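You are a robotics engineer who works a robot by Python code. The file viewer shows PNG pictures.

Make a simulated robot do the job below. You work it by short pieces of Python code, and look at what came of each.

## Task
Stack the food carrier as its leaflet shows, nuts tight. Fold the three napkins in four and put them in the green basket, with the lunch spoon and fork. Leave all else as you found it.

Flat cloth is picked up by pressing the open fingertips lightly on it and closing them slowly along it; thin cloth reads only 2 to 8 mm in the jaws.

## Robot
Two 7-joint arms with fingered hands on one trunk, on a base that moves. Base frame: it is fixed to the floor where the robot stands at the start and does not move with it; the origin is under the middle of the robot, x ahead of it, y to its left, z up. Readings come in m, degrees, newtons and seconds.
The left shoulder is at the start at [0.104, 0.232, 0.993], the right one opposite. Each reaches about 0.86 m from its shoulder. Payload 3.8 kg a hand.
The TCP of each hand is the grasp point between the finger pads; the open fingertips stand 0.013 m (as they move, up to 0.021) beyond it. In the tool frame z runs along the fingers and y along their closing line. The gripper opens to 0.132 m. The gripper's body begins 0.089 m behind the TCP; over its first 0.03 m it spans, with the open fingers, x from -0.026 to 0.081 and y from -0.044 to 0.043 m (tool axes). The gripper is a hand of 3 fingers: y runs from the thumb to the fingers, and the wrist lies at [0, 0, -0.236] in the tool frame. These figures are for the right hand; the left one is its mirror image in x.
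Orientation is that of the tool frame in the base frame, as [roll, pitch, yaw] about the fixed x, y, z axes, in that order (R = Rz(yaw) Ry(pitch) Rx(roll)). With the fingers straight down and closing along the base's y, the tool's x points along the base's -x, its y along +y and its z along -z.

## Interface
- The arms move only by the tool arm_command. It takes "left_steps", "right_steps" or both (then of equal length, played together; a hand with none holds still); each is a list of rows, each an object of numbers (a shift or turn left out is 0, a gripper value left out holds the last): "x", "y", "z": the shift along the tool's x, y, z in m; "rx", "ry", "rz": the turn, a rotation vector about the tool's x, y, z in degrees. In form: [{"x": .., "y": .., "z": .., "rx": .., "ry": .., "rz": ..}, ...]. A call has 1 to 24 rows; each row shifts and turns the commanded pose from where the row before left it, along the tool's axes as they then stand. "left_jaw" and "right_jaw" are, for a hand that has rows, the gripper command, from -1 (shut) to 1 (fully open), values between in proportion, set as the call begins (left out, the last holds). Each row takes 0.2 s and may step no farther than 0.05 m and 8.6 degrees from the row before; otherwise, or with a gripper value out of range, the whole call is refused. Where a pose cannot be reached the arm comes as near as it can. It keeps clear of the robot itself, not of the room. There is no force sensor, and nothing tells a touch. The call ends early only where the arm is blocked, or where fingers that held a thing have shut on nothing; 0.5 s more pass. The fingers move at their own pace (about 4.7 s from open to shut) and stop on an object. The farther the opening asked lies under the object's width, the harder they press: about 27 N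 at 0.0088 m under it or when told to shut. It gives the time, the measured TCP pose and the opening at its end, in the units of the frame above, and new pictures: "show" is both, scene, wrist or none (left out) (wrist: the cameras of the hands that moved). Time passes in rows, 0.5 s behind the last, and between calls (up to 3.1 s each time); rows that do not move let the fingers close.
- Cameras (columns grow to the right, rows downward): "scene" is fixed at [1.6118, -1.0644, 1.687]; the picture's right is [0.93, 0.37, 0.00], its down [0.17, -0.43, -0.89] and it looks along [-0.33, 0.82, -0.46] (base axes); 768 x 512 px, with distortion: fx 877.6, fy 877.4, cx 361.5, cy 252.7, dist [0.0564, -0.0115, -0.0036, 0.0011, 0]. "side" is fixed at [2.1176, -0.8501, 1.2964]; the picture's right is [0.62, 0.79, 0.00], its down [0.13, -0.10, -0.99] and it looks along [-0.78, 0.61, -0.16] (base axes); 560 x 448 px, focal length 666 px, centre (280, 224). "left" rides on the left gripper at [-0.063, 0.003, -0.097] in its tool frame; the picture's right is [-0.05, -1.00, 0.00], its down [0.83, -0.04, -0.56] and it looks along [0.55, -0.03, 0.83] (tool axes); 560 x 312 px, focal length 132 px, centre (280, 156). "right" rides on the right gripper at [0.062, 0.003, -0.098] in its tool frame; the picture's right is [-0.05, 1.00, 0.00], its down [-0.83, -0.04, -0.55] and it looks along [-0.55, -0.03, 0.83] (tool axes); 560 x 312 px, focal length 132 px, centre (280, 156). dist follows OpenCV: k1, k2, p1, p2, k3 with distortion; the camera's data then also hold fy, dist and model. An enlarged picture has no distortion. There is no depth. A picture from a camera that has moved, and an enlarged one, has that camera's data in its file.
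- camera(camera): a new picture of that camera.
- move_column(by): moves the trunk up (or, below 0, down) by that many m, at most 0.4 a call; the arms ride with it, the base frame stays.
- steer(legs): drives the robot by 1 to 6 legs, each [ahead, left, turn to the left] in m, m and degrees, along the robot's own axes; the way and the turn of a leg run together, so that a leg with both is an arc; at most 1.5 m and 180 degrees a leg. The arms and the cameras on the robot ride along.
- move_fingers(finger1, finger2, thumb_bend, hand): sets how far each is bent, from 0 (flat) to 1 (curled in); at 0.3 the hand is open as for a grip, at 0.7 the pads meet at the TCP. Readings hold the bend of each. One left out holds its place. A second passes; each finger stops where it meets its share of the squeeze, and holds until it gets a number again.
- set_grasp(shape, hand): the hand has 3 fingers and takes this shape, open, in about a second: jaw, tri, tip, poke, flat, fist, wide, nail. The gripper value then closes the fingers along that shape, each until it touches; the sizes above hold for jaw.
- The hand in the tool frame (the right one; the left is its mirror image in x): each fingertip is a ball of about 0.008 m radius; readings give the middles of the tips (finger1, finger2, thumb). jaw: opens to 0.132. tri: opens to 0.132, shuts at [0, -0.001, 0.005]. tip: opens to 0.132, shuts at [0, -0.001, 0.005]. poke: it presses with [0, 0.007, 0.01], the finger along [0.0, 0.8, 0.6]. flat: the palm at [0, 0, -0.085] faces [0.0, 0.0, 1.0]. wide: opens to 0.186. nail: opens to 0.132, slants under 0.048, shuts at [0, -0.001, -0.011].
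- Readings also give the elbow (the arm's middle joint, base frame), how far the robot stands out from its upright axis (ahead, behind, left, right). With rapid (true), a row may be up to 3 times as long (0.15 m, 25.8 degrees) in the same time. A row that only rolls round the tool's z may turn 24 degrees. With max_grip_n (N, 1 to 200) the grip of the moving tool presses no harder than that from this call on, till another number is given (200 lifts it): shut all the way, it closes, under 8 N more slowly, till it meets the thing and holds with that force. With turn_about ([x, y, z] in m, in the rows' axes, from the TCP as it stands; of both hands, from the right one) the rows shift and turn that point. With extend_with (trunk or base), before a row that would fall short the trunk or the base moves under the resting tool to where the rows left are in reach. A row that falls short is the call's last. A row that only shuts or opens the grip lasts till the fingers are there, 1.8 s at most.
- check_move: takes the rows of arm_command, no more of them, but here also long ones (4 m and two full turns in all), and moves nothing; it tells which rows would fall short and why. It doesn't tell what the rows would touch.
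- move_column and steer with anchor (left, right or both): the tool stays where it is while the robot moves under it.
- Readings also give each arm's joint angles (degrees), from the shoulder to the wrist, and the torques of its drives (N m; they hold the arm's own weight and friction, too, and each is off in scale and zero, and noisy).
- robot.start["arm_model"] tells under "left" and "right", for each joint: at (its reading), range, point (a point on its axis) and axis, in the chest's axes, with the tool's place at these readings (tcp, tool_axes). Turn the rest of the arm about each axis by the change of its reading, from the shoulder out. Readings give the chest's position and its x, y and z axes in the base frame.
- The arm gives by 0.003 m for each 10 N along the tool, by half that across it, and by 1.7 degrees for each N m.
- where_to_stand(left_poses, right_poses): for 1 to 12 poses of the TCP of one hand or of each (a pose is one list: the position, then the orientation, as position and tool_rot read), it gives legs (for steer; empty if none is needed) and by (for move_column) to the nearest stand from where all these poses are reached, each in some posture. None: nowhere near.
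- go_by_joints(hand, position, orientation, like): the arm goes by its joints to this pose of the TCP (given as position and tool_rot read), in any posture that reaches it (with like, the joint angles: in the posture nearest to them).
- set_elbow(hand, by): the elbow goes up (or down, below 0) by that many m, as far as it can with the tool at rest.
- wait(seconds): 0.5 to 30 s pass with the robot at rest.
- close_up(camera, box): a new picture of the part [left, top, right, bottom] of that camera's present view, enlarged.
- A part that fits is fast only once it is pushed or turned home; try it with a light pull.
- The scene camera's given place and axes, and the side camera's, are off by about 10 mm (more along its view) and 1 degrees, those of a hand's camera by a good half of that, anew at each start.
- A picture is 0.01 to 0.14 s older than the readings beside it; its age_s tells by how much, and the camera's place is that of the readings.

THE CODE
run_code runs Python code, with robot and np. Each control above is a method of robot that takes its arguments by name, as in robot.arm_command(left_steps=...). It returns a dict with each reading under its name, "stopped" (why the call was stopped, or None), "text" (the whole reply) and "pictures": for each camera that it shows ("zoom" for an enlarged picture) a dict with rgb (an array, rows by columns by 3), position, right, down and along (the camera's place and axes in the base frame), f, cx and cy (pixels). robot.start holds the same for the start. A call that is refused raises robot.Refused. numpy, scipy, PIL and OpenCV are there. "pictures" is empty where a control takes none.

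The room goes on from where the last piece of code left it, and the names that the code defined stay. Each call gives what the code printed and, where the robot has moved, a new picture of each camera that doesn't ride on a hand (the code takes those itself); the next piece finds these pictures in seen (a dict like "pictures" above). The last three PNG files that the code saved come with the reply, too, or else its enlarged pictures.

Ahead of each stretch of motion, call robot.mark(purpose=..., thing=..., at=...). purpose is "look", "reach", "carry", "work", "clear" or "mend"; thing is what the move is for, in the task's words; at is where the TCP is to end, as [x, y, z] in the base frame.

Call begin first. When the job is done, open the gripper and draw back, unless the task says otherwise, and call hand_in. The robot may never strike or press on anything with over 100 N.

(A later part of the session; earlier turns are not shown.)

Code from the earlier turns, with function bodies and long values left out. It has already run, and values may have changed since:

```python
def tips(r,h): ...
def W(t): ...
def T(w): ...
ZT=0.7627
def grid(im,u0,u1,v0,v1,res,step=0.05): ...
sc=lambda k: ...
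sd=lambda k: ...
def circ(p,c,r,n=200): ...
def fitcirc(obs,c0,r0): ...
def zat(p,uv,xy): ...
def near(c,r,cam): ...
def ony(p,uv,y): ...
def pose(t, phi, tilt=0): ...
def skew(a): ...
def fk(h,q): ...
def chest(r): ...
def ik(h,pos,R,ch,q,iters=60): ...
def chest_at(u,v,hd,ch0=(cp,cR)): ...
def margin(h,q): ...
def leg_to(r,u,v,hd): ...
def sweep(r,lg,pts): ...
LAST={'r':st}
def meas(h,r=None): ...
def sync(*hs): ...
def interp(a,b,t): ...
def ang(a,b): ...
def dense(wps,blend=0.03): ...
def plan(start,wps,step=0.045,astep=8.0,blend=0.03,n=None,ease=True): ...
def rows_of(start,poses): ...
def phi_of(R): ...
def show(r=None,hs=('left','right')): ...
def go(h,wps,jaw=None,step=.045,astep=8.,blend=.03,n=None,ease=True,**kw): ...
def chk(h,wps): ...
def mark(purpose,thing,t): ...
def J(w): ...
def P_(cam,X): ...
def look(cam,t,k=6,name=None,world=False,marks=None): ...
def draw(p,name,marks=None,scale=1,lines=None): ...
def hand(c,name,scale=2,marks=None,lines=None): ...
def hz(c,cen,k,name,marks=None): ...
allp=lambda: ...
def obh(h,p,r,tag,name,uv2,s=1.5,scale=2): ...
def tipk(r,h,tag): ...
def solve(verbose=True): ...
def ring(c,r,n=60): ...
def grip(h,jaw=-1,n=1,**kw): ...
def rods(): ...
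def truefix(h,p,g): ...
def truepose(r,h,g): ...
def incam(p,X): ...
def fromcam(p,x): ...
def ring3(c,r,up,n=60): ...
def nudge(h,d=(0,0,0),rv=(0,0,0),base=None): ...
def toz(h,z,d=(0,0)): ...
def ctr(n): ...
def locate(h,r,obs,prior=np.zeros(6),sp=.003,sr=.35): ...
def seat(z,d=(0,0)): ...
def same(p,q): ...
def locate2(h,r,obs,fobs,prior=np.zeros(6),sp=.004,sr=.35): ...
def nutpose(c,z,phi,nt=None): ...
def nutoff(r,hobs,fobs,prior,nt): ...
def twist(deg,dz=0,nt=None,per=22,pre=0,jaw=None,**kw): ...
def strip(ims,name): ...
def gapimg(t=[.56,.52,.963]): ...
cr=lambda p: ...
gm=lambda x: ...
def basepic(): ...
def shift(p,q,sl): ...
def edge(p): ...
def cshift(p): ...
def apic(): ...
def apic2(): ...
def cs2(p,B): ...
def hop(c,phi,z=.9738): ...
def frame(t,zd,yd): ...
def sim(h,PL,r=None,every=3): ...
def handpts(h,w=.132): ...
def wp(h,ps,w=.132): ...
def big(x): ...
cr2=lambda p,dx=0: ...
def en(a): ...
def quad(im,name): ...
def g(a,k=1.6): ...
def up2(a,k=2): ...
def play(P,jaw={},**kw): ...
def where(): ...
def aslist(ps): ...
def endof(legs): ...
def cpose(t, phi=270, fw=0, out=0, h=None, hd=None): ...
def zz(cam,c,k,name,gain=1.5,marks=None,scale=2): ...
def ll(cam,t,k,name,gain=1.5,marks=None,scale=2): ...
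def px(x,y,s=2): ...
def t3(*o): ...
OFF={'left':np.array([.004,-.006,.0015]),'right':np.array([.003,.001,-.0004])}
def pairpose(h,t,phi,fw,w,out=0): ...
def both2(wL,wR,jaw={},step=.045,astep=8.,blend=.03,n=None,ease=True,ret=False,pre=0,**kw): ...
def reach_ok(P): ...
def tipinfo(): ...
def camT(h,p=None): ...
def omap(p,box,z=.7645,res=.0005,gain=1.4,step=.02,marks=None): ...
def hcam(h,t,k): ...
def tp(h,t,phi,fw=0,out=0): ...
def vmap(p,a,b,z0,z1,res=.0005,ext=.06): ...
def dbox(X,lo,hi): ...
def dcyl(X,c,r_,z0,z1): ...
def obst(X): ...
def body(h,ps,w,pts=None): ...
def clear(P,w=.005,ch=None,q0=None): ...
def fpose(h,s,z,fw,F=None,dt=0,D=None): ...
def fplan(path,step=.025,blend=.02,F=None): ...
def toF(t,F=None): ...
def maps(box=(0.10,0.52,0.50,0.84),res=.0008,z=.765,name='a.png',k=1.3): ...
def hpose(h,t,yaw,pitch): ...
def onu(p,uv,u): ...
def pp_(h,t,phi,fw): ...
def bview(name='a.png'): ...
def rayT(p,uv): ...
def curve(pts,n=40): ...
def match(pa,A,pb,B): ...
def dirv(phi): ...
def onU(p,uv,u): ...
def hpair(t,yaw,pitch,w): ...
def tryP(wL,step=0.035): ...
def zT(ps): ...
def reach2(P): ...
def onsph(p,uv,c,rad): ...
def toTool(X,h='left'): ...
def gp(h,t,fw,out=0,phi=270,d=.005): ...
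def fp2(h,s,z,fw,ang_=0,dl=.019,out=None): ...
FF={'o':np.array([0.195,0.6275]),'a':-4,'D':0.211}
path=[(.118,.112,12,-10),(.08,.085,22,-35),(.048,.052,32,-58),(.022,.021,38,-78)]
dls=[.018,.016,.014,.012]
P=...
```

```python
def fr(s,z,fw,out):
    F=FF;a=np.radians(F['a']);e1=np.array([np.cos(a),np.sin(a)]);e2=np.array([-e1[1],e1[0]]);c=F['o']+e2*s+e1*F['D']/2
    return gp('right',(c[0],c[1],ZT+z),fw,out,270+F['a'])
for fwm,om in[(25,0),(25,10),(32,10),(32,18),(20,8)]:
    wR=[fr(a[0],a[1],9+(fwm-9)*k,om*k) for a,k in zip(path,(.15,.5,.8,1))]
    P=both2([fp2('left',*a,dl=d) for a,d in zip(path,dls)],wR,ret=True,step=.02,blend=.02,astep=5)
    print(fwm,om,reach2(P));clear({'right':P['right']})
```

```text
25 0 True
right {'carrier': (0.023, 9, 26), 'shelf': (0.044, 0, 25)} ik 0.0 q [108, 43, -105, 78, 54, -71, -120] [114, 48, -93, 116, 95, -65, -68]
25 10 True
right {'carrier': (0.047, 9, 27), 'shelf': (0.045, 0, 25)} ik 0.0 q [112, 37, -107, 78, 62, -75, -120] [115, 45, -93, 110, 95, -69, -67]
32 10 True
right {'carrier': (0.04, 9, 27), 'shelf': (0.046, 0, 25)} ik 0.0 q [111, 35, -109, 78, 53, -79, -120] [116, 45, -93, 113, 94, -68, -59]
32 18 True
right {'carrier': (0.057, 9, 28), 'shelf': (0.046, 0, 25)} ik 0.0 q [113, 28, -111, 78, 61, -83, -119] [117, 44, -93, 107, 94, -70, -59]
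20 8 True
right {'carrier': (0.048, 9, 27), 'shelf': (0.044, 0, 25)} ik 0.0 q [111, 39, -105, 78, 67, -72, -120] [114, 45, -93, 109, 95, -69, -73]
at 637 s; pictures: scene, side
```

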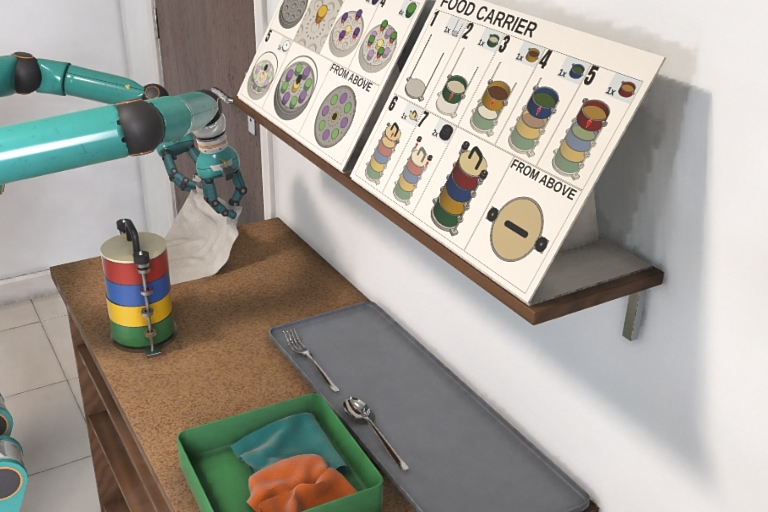

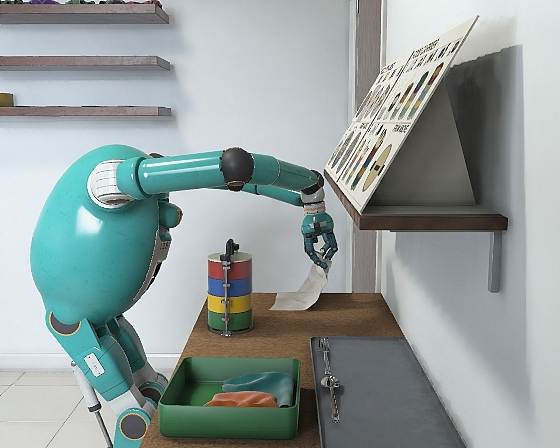

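```python
path=[(.118,.112,12,-10),(.08,.085,22,-35),(.05,.054,32,-58),(.032,.032,37,-72)]
wR=[fr(a[0],a[1],9+(28-9)*k,14*k) for a,k in zip(path,(.15,.5,.8,1))]
P=both2([fp2('left',*a,dl=d) for a,d in zip(path,dls)],wR,ret=True,step=.02,blend=.02,astep=5)
print(len(P['left']),reach2(P));clear(P)
mark('work','white napkin',(.20,.655,.79))
r=play(P);tipinfo()
```

```text
9 True
left {} ik 0.0001 q [61, 60, -71, 73, -57, 17, -15] [85, 71, -67, 102, -47, 53, 5]
right {'carrier': (0.061, 8, 28), 'shelf': (0.046, 0, 25)} ik 0.0 q [114, 34, -108, 78, 63, -78, -120] [116, 45, -93, 108, 94, -70, -65]
hands 0.168
t 638.9 stopped None
  left T [0.0843 0.6819 0.7919] phi 266.0 z [ 0.758  0.36  -0.543] w 0.0 err [-0.0007 -0.0005 -0.0003] 0.1 q [ 61.  71. -66. 102. -58.  18. -15.] elb [-0.278  0.396  1.045]
  right T [0.2977 0.6488 0.8002] phi 266.2 z [ 0.269  0.439 -0.857] w 0.0 err [-0.0005 -0.      0.0008] 0.3 q [ 114.   34. -109.  108.   63.  -78.  -65.] elb [0.482 0.549 1.171]
left [[0.0858, 0.6807, 0.7794], [0.1003, 0.6715, 0.7966], [0.0918, 0.6807, 0.7941]] [12.43, 7.6, 6.87, 1.45, 0.23, -0.33, 0.11] [0.71, 0.73, 0.7]
right [[0.3132, 0.6513, 0.7987], [0.2909, 0.6508, 0.7901], [0.302, 0.652, 0.7985]] [19.12, 3.64, 5.61, -1.15, -0.12, -0.3, -0.14] [0.73, 0.71, 0.7]
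at 639 s; pictures: scene, side
```

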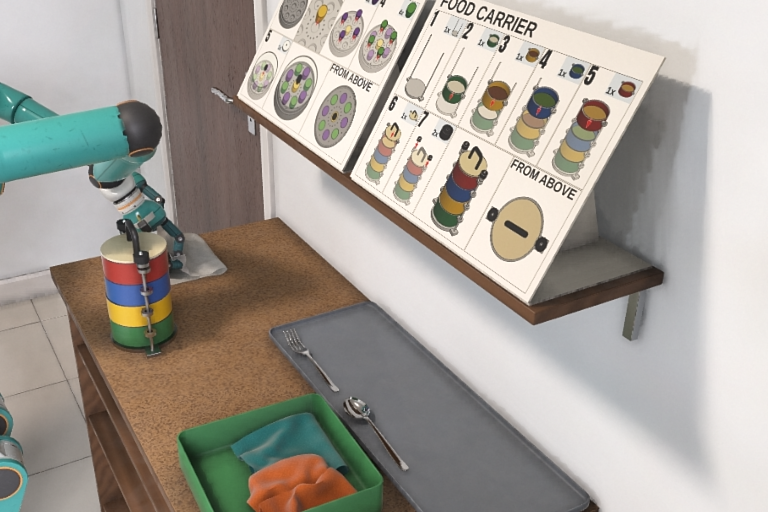

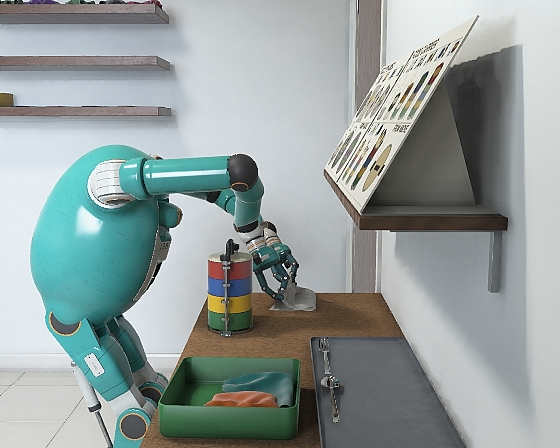

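```python
M=maps(box=(0.02,0.42,0.54,0.86),res=.0007,z=.767,name='a.png',k=1.1)
ps=ll('scene',(0.23,0.69,0.78),6,'b.png',1.1);pd=ll('side',(0.23,0.69,0.79),6,'c.png',1.1)
```

```text
at 639 s; pictures: a.png, b.png, c.png
```

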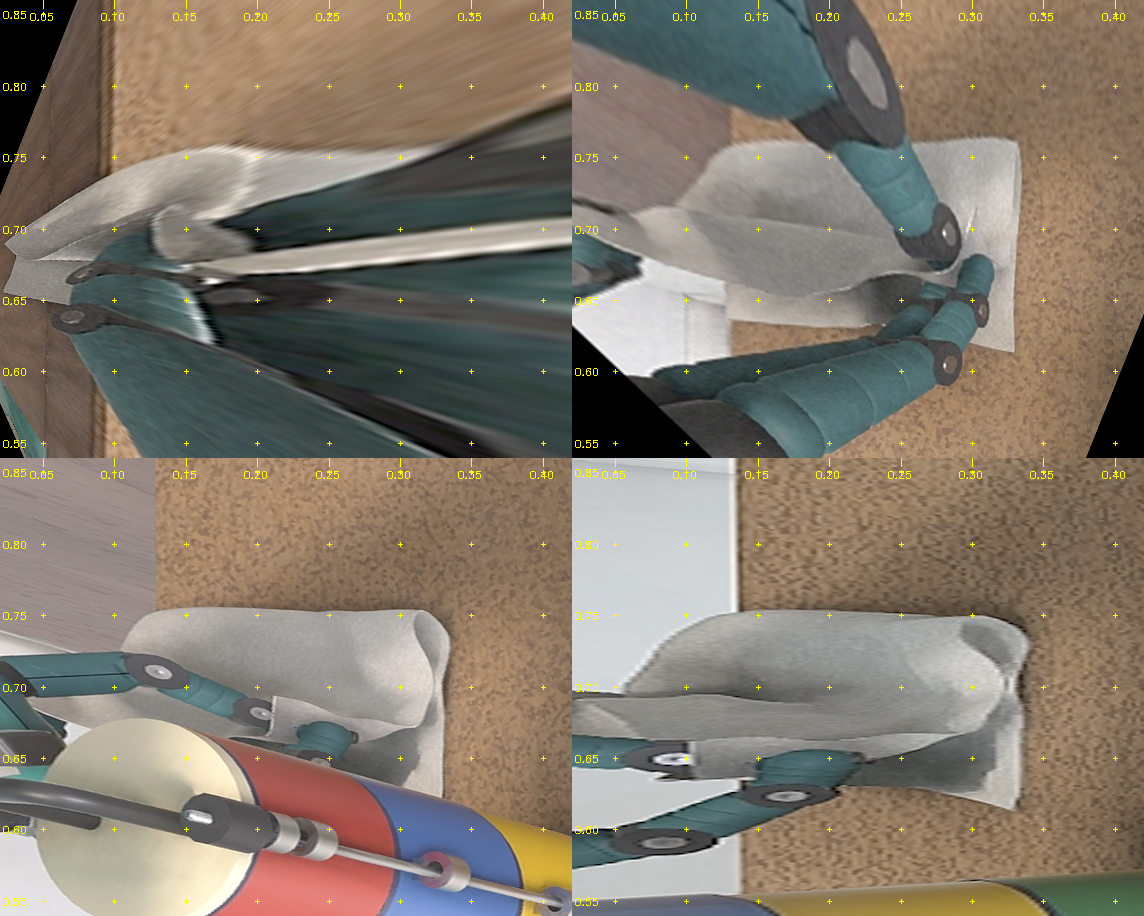

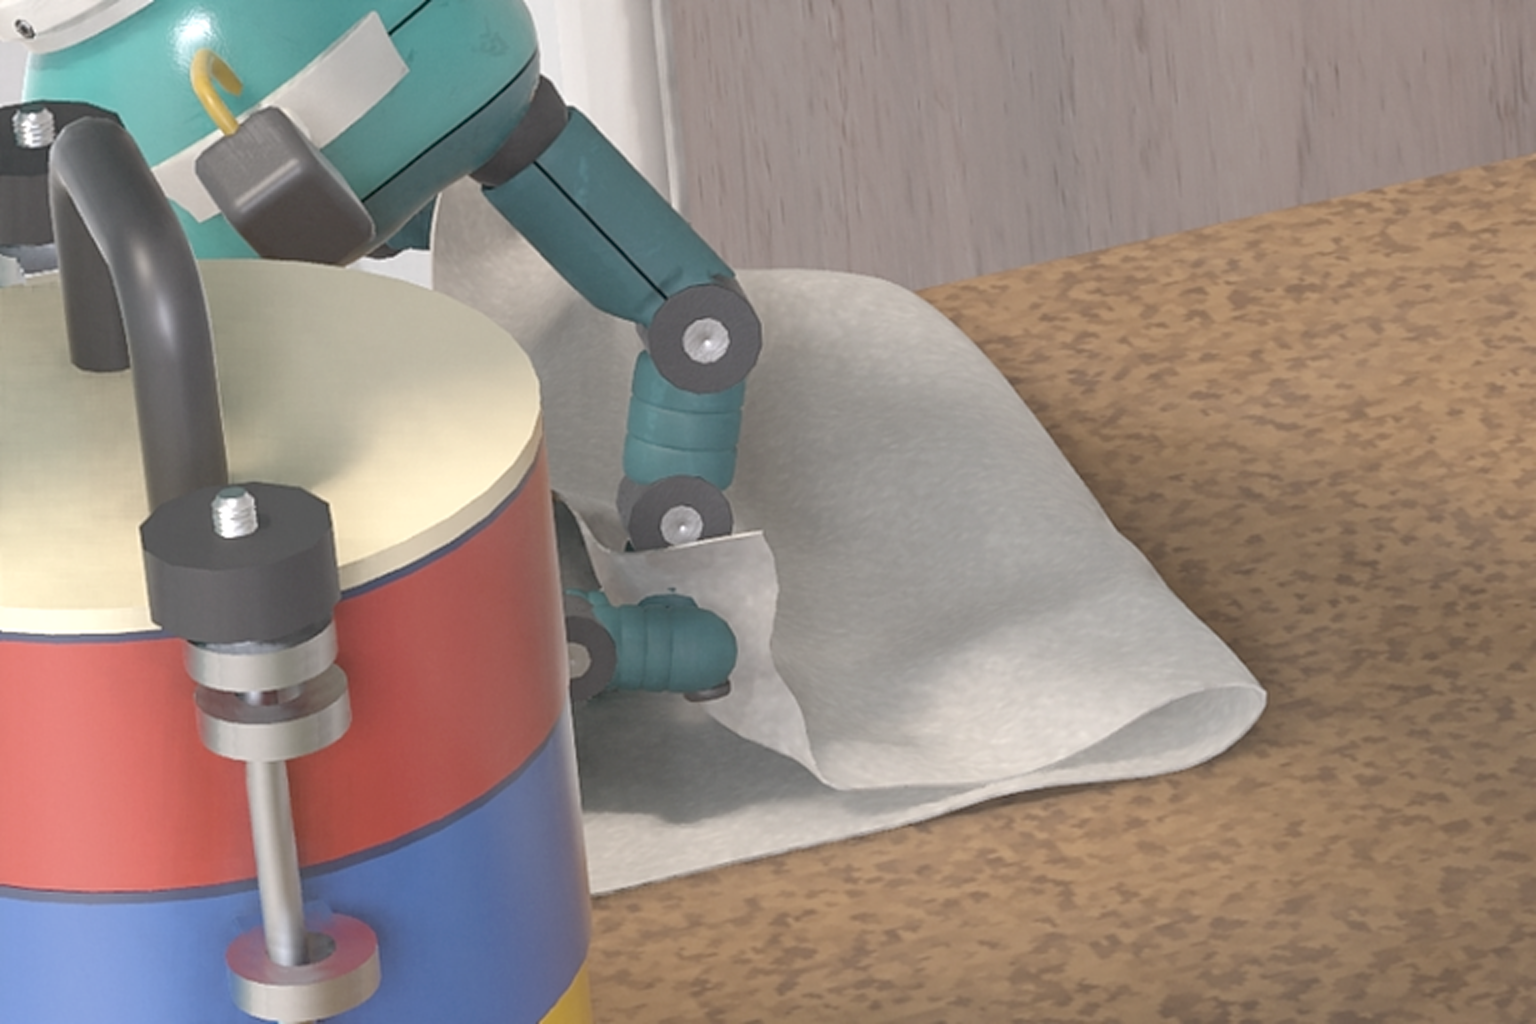

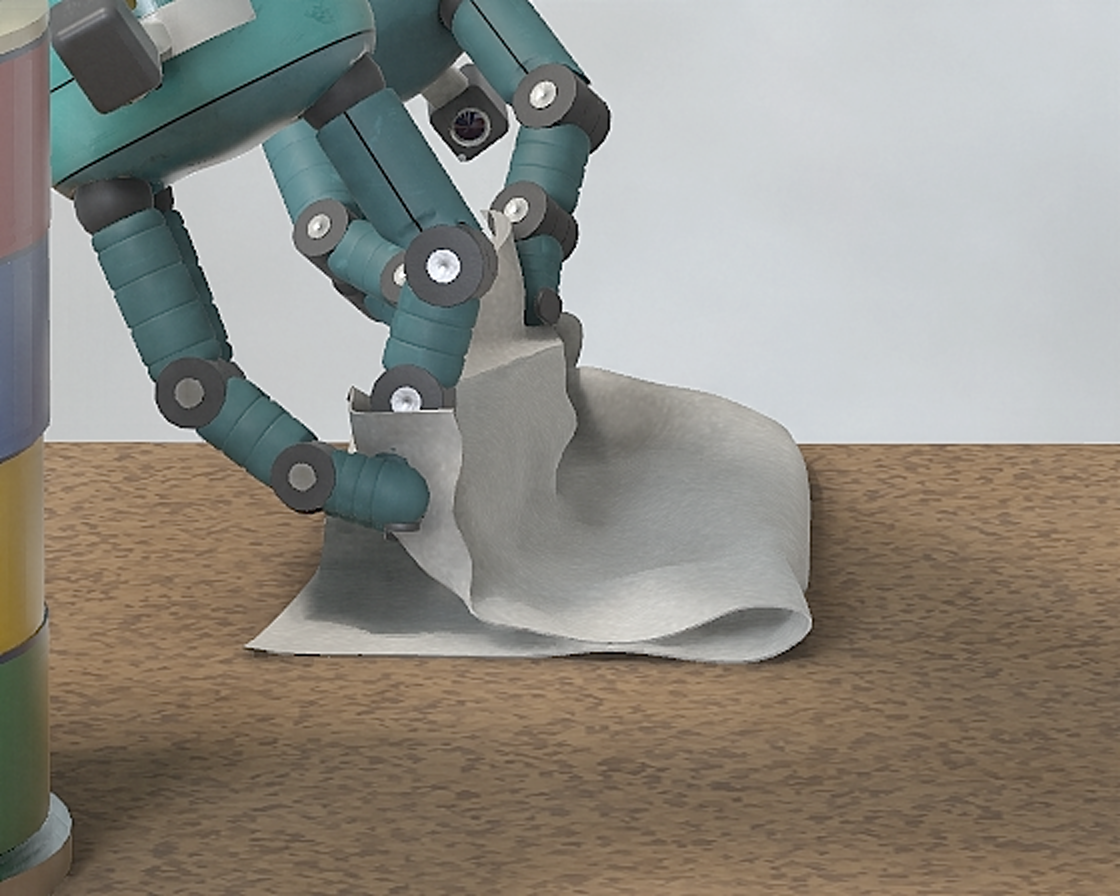

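```python
wL=[gp('left',(.091,.660,.778),42,47,266)];wR=[gp('right',(.302,.640,.7815),30,14,266)]
P=both2(wL,wR,ret=True,step=.01,astep=4);print(len(P['left']));clear(P)
r=play(P)
pd=ll('side',(0.23,0.69,0.79),6,'c.png',1.1)
if LAST['ok']:
    mark('clear','white napkin',(.29,.61,.83))
    wL=[gp('left',(.084,.650,.785),42,47,266),gp('left',(.06,.635,.81),40,50,266)]
    wR=[gp('right',(.301,.631,.788),29,13,266),gp('right',(.298,.615,.815),22,10,266)]
    P=both2(wL,wR,ret=True,step=.009,astep=4,pre=2,blend=.008);print(len(P['left']));clear(P,.03)
    r=play(P,{'left':J(.035),'right':J(.03)})
tipinfo()
```

```text
4
left {} ik 0.0001 q [54, 71, -66, 103, -59, 12, -21] [60, 71, -64, 105, -58, 17, -16]
right {'carrier': (0.051, 3, 28)} ik 0.0002 q [113, 32, -110, 108, 60, -79, -64] [114, 33, -109, 110, 63, -78, -60]
hands 0.168
t 640.5 stopped None
  left T [0.0825 0.6642 0.7794] phi 266.1 z [ 0.762  0.403 -0.506] w 0.0 err [-0.0007  0.0002  0.0004] 0.2 q [ 54.  71. -63. 106. -59.  12. -21.] elb [-0.285  0.376  1.029]
  right T [0.2965 0.6363 0.7861] phi 266.0 z [ 0.273  0.464 -0.843] w 0.0 err [-0.0011 -0.0004 -0.    ] 0.3 q [ 113.   32. -110.  110.   60.  -79.  -60.] elb [0.474 0.55  1.159]
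9
left {} ik 0.0001 q [45, 71, -64, 105, -59, 12, -28] [54, 77, -51, 109, -50, 21, -21]
right {'carrier': (0.051, 0, 28)} ik 0.0001 q [113, 32, -110, 110, 60, -79, -67] [116, 38, -106, 115, 68, -76, -60]
hands 0.168
t 643.4 stopped None
  left T [0.0516 0.6392 0.8108] phi 266.1 z [ 0.792  0.362 -0.491] w 0.0351 err [-0.0004  0.     -0.0002] 0.2 q [ 44.  77. -51. 110. -50.  20. -28.] elb [-0.309  0.339  1.043]
  right T [0.2941 0.6123 0.8202] phi 266.1 z [ 0.201  0.357 -0.912] w 0.0305 err [0.0001 0.0001 0.0002] 0.2 q [ 116.   38. -105.  116.   68.  -76.  -67.] elb [0.503 0.544 1.187]
left [[0.0508, 0.6219, 0.7861], [0.0654, 0.6088, 0.7994], [0.0602, 0.6556, 0.8275]] [10.0, 9.62, 6.52, 1.94, 0.29, -0.22, 0.13] [0.59, 0.59, 0.59]
right [[0.3085, 0.5925, 0.8085], [0.2857, 0.5963, 0.8038], [0.2993, 0.6364, 0.8246]] [18.33, 3.82, 5.46, -0.65, -0.24, -0.16, -0.08] [0.61, 0.61, 0.61]
at 643 s; pictures: scene, side, c.png
```

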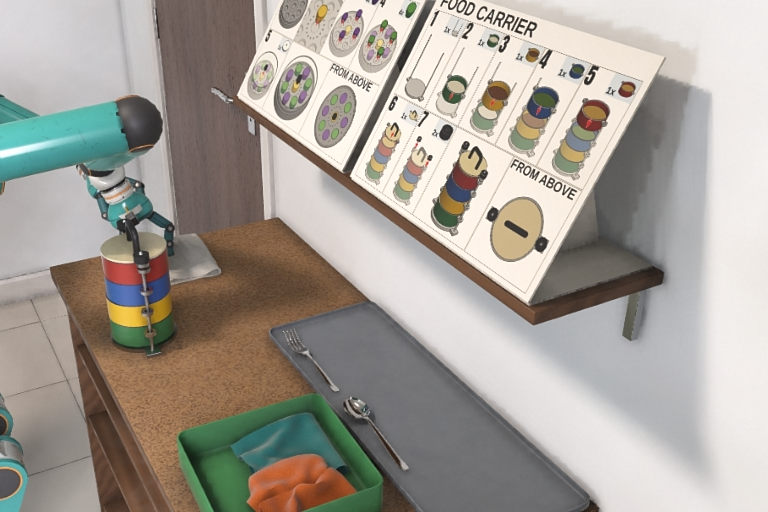

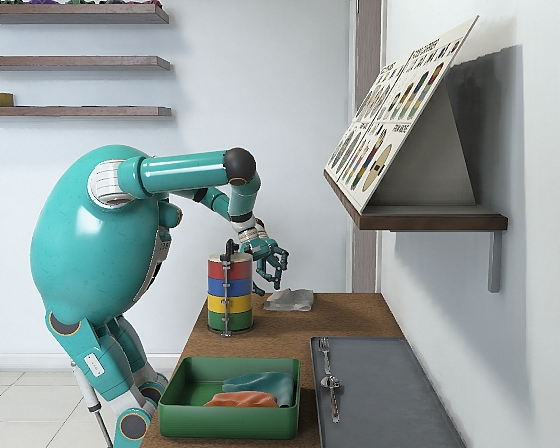

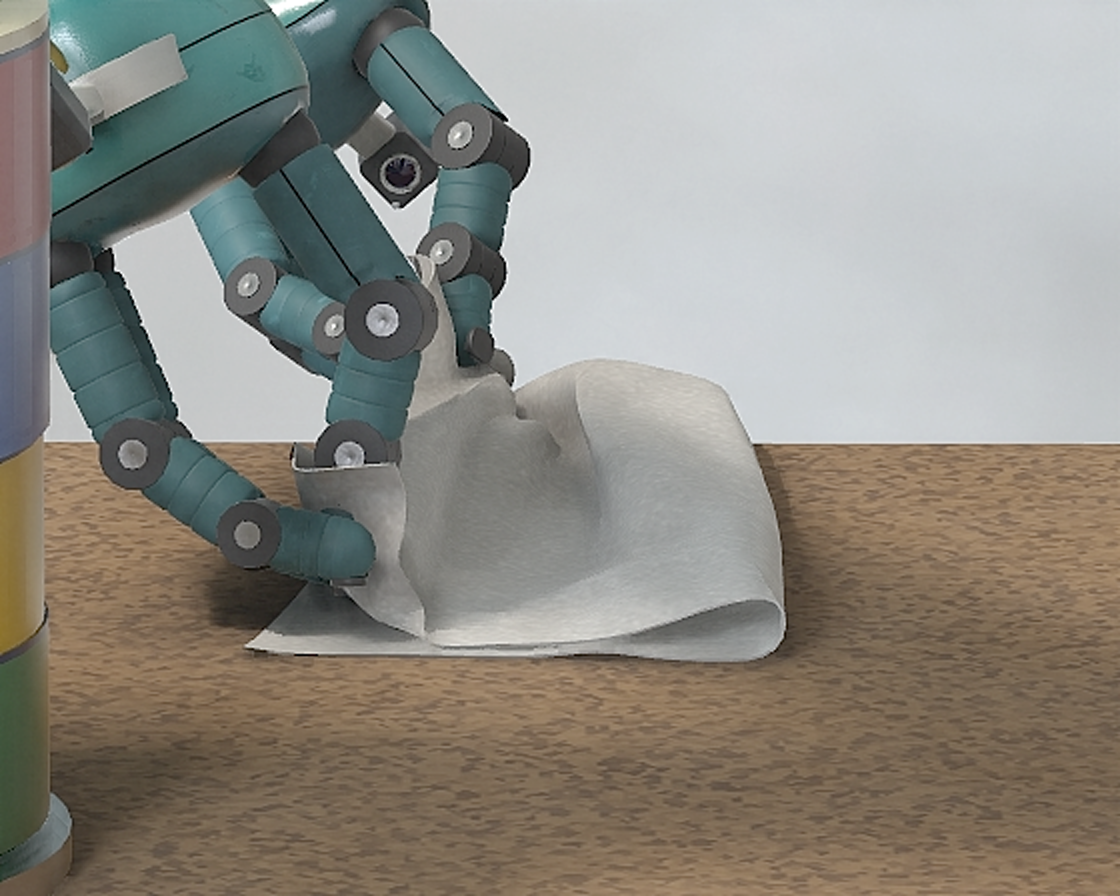

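```python
M=maps(box=(0.02,0.42,0.54,0.86),res=.0007,z=.767,name='a.png',k=1.1)
pl=ll('left',(0.11,0.69,0.76),1.6,'b.png',1.4);pd=ll('side',(0.23,0.69,0.78),6,'c.png',1.1)
```

```text
at 644 s; pictures: a.png, b.png, c.png
```

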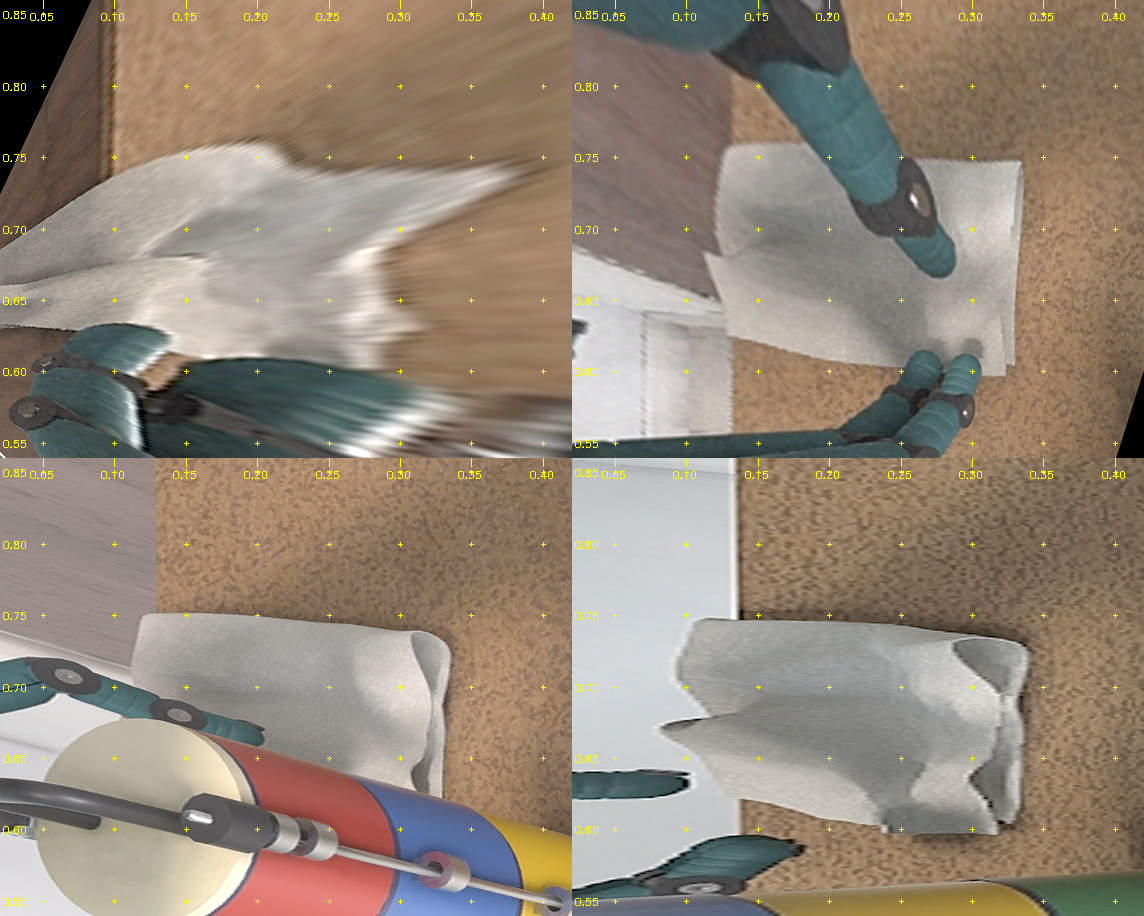

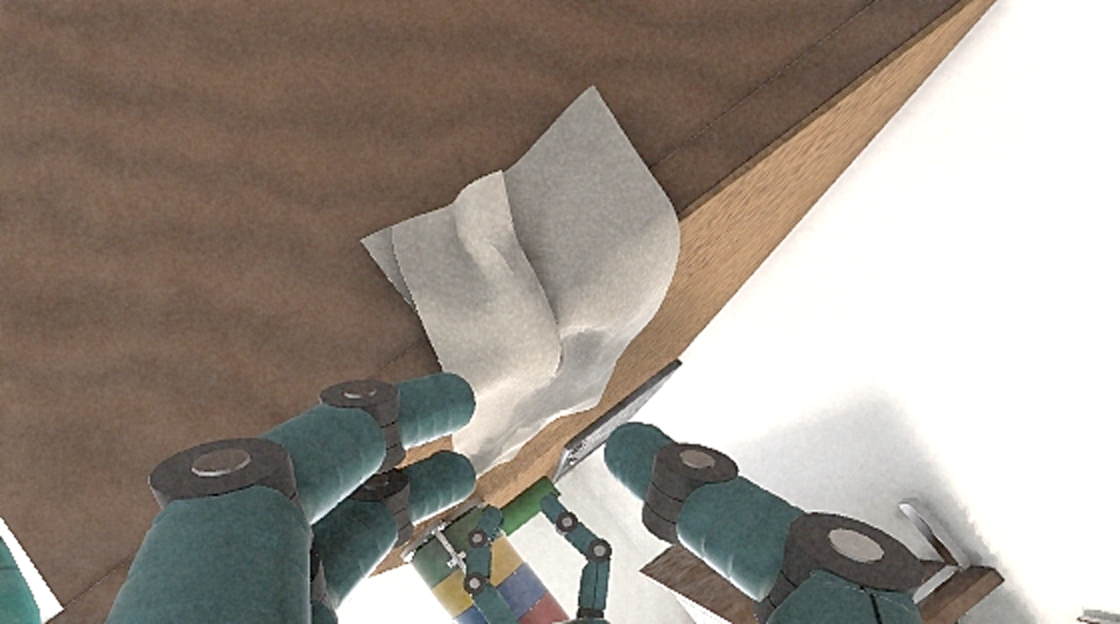

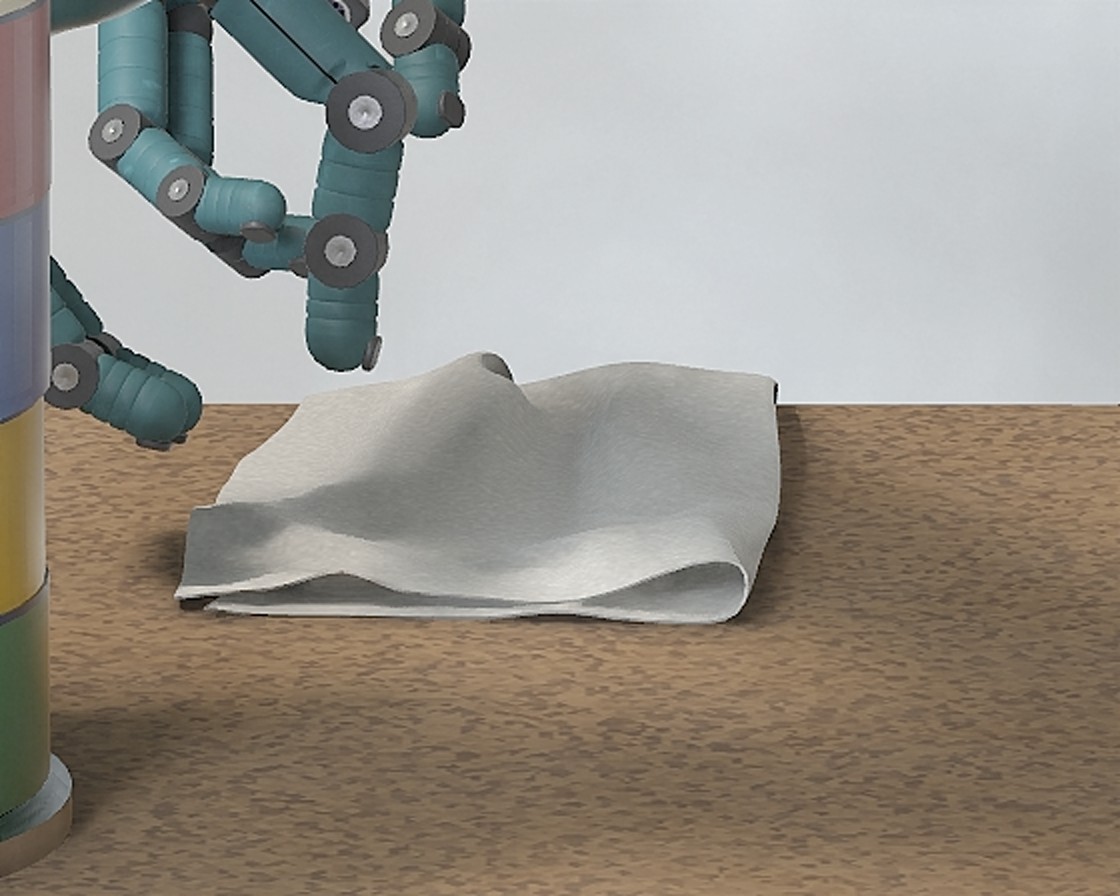

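```python
plA=pl
wL=[hpose('left',(.03,.665,.785),12,24),hpose('left',(.025,.686,.745),3,12)]
wR=[tp('right',(.30,.62,.90),266,14,6),tp('right',(.35,.635,1.06),260,8),tp('right',(.50,.565,1.09),250,10)]
P=both2(wL,wR,ret=True,step=.045,astep=7);print(len(P['left']),reach2(P));clear(P,{'left':.069,'right':.03})
mark('reach','white napkin',(.10,.686,.76))
r=play(P,{'left':J(.069)});tipinfo()
pl=hand('left','b.png');pd=ll('side',(0.23,0.69,0.78),6,'c.png',1.1);ps=ll('scene',(0.22,0.69,0.77),6,'a.png',1.1)
```

```text
11 True
left {} ik 0.0001 q [38, 42, -49, 43, -50, 23, -112] [52, 75, -31, 108, -43, 83, -32]
right {'carrier': (0.052, 0, 18)} ik 0.0 q [118, 41, -103, 109, 73, -93, -102] [136, 93, -88, 123, 111, -75, -71]
hands 0.206
t 646.3 stopped None
  left T [0.021  0.6916 0.7439] phi 181.6 z [ 0.977  0.052 -0.208] w 0.0691 err [ 0.     -0.0004  0.0004] 0.3 q [  51.   42.  -32.   43.  -43.   83. -112.] elb [-0.185  0.412  0.924]
  right T [0.4964 0.5635 1.0914] phi 249.9 z [ 0.056  0.164 -0.985] w 0.0302 err [-0.0006 -0.0005  0.001 ] 0.2 q [ 135.   93.  -86.  123.  111.  -94. -102.] elb [0.723 0.352 1.278]
left [[0.0207, 0.6971, 0.7039], [0.0213, 0.6738, 0.7022], [0.0373, 0.6862, 0.7877]] [12.94, 8.49, 4.24, 3.1, 0.87, 0.45, 0.14] [0.49, 0.49, 0.49]
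right [[0.5033, 0.5401, 1.0819], [0.4813, 0.5486, 1.081], [0.5074, 0.5868, 1.0908]] [11.45, -1.02, 5.46, -3.85, -0.12, 0.0, -0.07] [0.61, 0.61, 0.61]
at 646 s; pictures: scene, side, b.png, c.png, a.png
```

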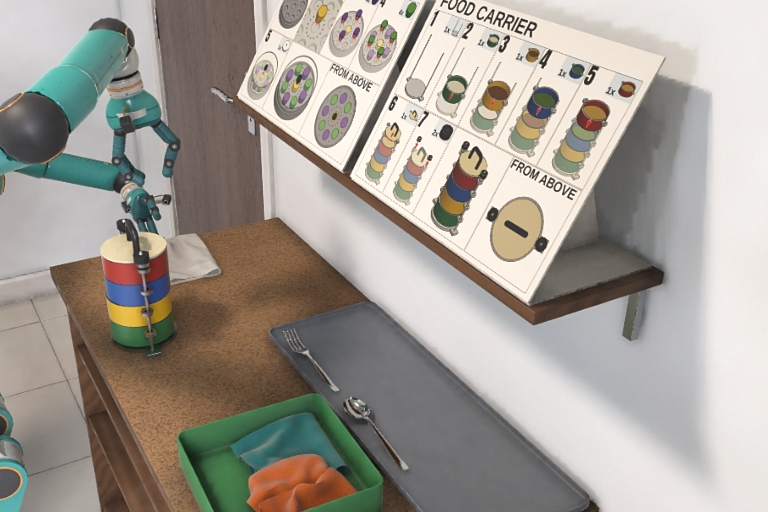

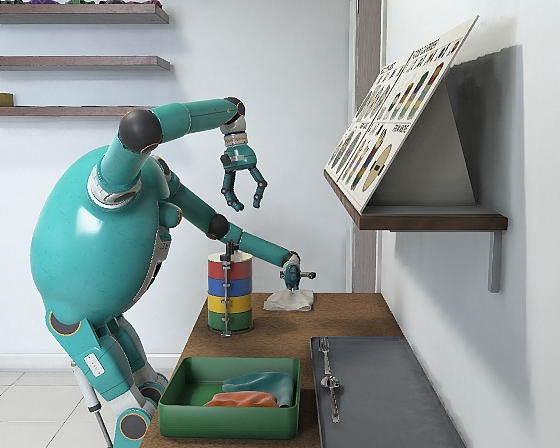

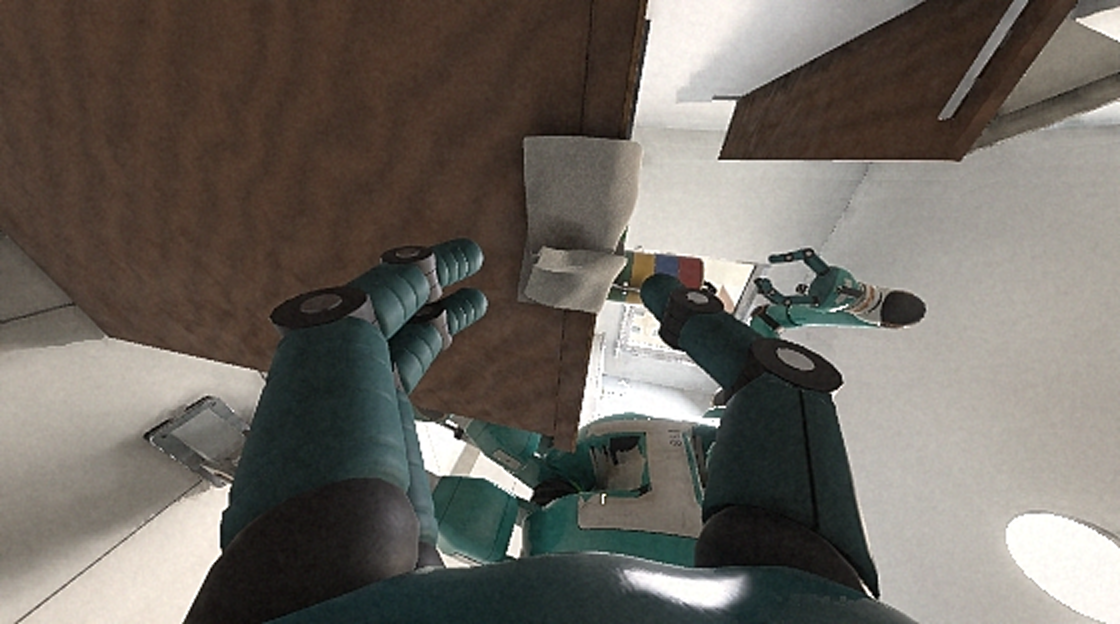

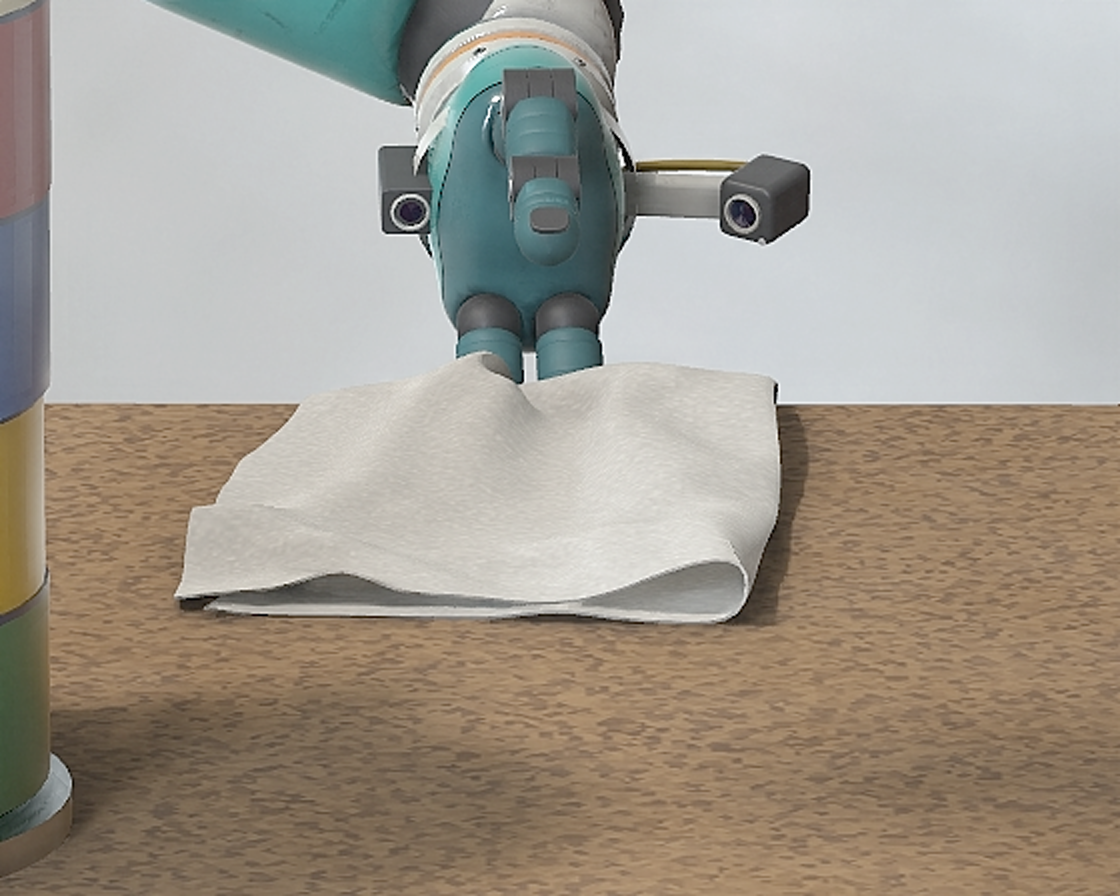

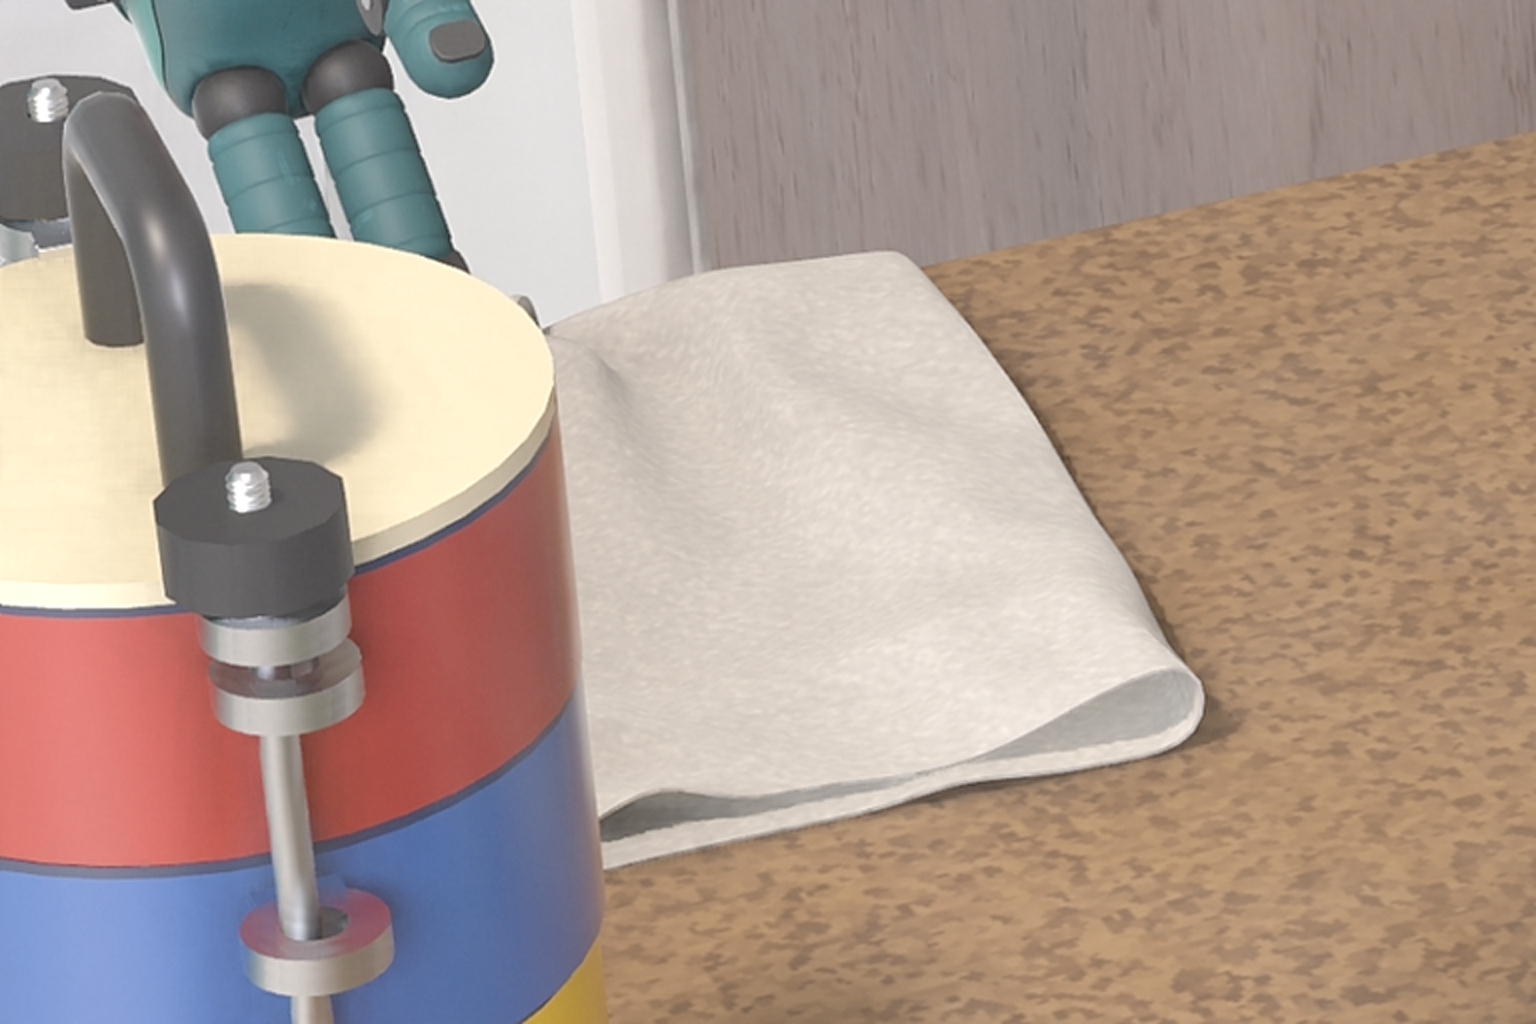

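```python
pl=ll('left',(0.11,0.685,0.735),4,'a.png',1.6)
print(pl['position'] is not None, T(pl['position']),T(plA['position']))
```

```text
True [-0.0791  0.7452  0.7621] [-0.063   0.6321  0.8224]
at 646 s; pictures: a.png
```

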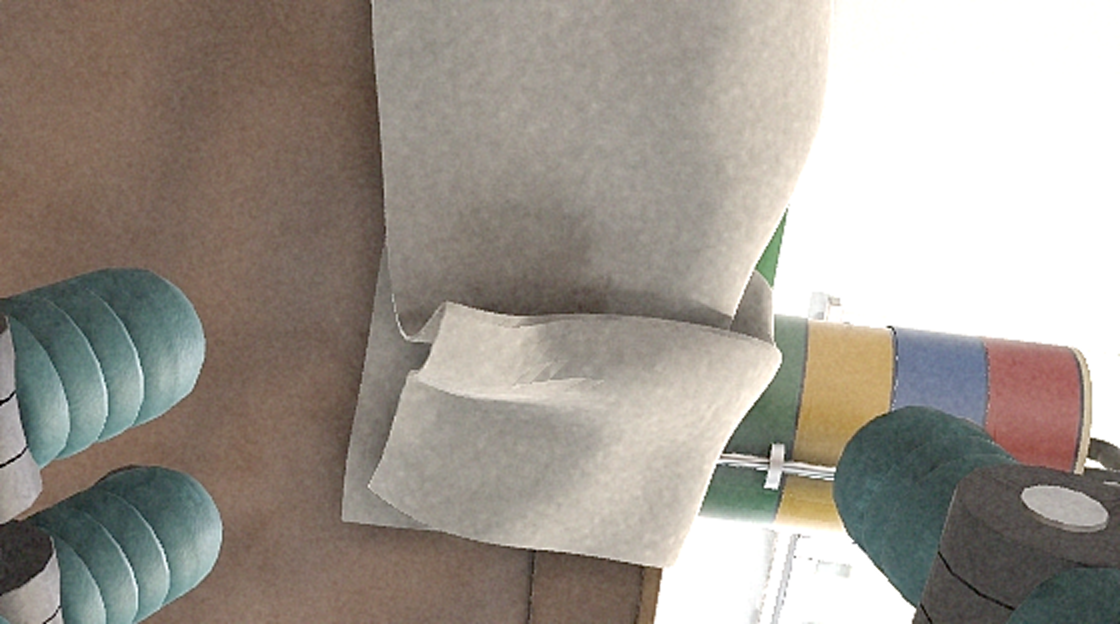

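```python
ph=hand('left','b.png')
print('far');t3((plA,px(593,87)),(ph,px(525,138)))
print('low near');t3((plA,px(361,240)),(pl,px(342,521)))
print('top near');t3((plA,px(392,228)),(pl,px(369,487)))
print('pleat');t3((plA,px(502,171)),(pl,px(447,302)))
print('edge');match(plA,[(560,118),(530,150),(510,168)],pl,[(372,0),(380,130),(388,250),(400,330)])
print('counter edge',onU(pl,px(660,575),.1205),onU(pl,px(531,560),.1205),onU(pl,px(365,350),.112),onU(pl,px(365,350),.118))
```

```text
far
[0.0972 0.7542 0.7012] [0.002, 0.002]
low near
[0.0938 0.6423 0.6962] [0.0013, 0.0013]
top near
[0.0884 0.6538 0.7039] [0.0011, 0.0011]
pleat
[0.0764 0.6945 0.7209] [0.0012, 0.0012]
edge
(560, 118) [([0.0916, 0.7316, 0.7054], -0.0001, [373, 22])]
(530, 150) [([0.0972, 0.7175, 0.7043], -0.0002, [379, 117])]
(510, 168) [([0.0974, 0.7067, 0.7052], -0.0, [383, 187])]
counter edge [0.1205 0.6265 0.76  ] [0.1205 0.6252 0.7314] [0.112  0.6721 0.6964] [0.118  0.6698 0.6944]
at 646 s; pictures: b.png
```

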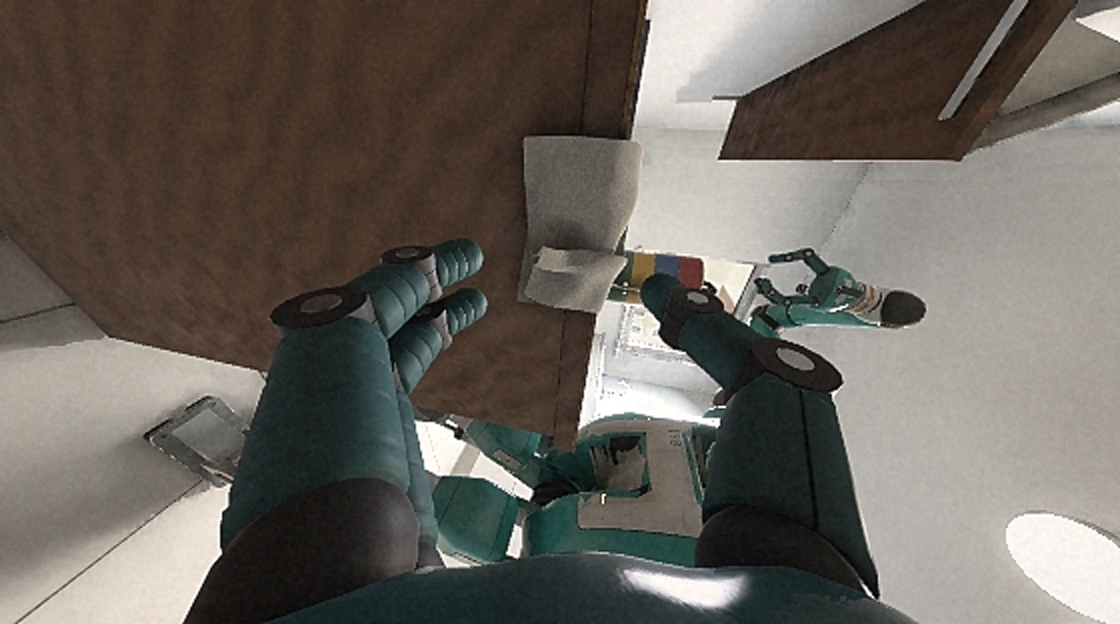

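```python
r=robot.move_fingers(finger1=.74,finger2=.74,thumb_bend=.1,hand='left');LAST['r']=r;print(r['text'][:300]);tipinfo()
tt=[toTool(t+OFF['left']) for t in T(tips(LAST['r'],'left'))];print(np.round(tt,4))
ph=hand('left','b.png')
```

```text
time: 647.5
left_position: [0.4523, 0.5238, 0.7435]
left_tool_rot: [-102.2, 0.2, -126.0]
left_width: 0.0637
left_shape: fingers
left_bend: [0.74, 0.74, 0.35]
left_fingertips: [[-0.0124, 0.0012, 0.0012], [0.0122, 0.0016, 0.0009], [-0.0001, -0.0765, 0.0022]]
left_joint angles: [51.3, 42.3, -31.6, 43.3
left [[0.0249, 0.6982, 0.7436], [0.0259, 0.6736, 0.7432], [0.043, 0.6866, 0.8193]] [13.38, 8.34, 4.56, 2.72, 0.94, 0.52, 0.09] [0.74, 0.74, 0.35]
right [[0.5031, 0.5406, 1.0815], [0.481, 0.5492, 1.0806], [0.5071, 0.5873, 1.0904]] [10.95, -1.3, 5.44, -3.37, -0.04, 0.09, -0.09] [0.61, 0.61, 0.61]
[[-0.0124  0.0012  0.0012]
 [ 0.0122  0.0016  0.0009]
 [-0.0001 -0.0765  0.0022]]
at 647 s; pictures: scene, side, b.png
```

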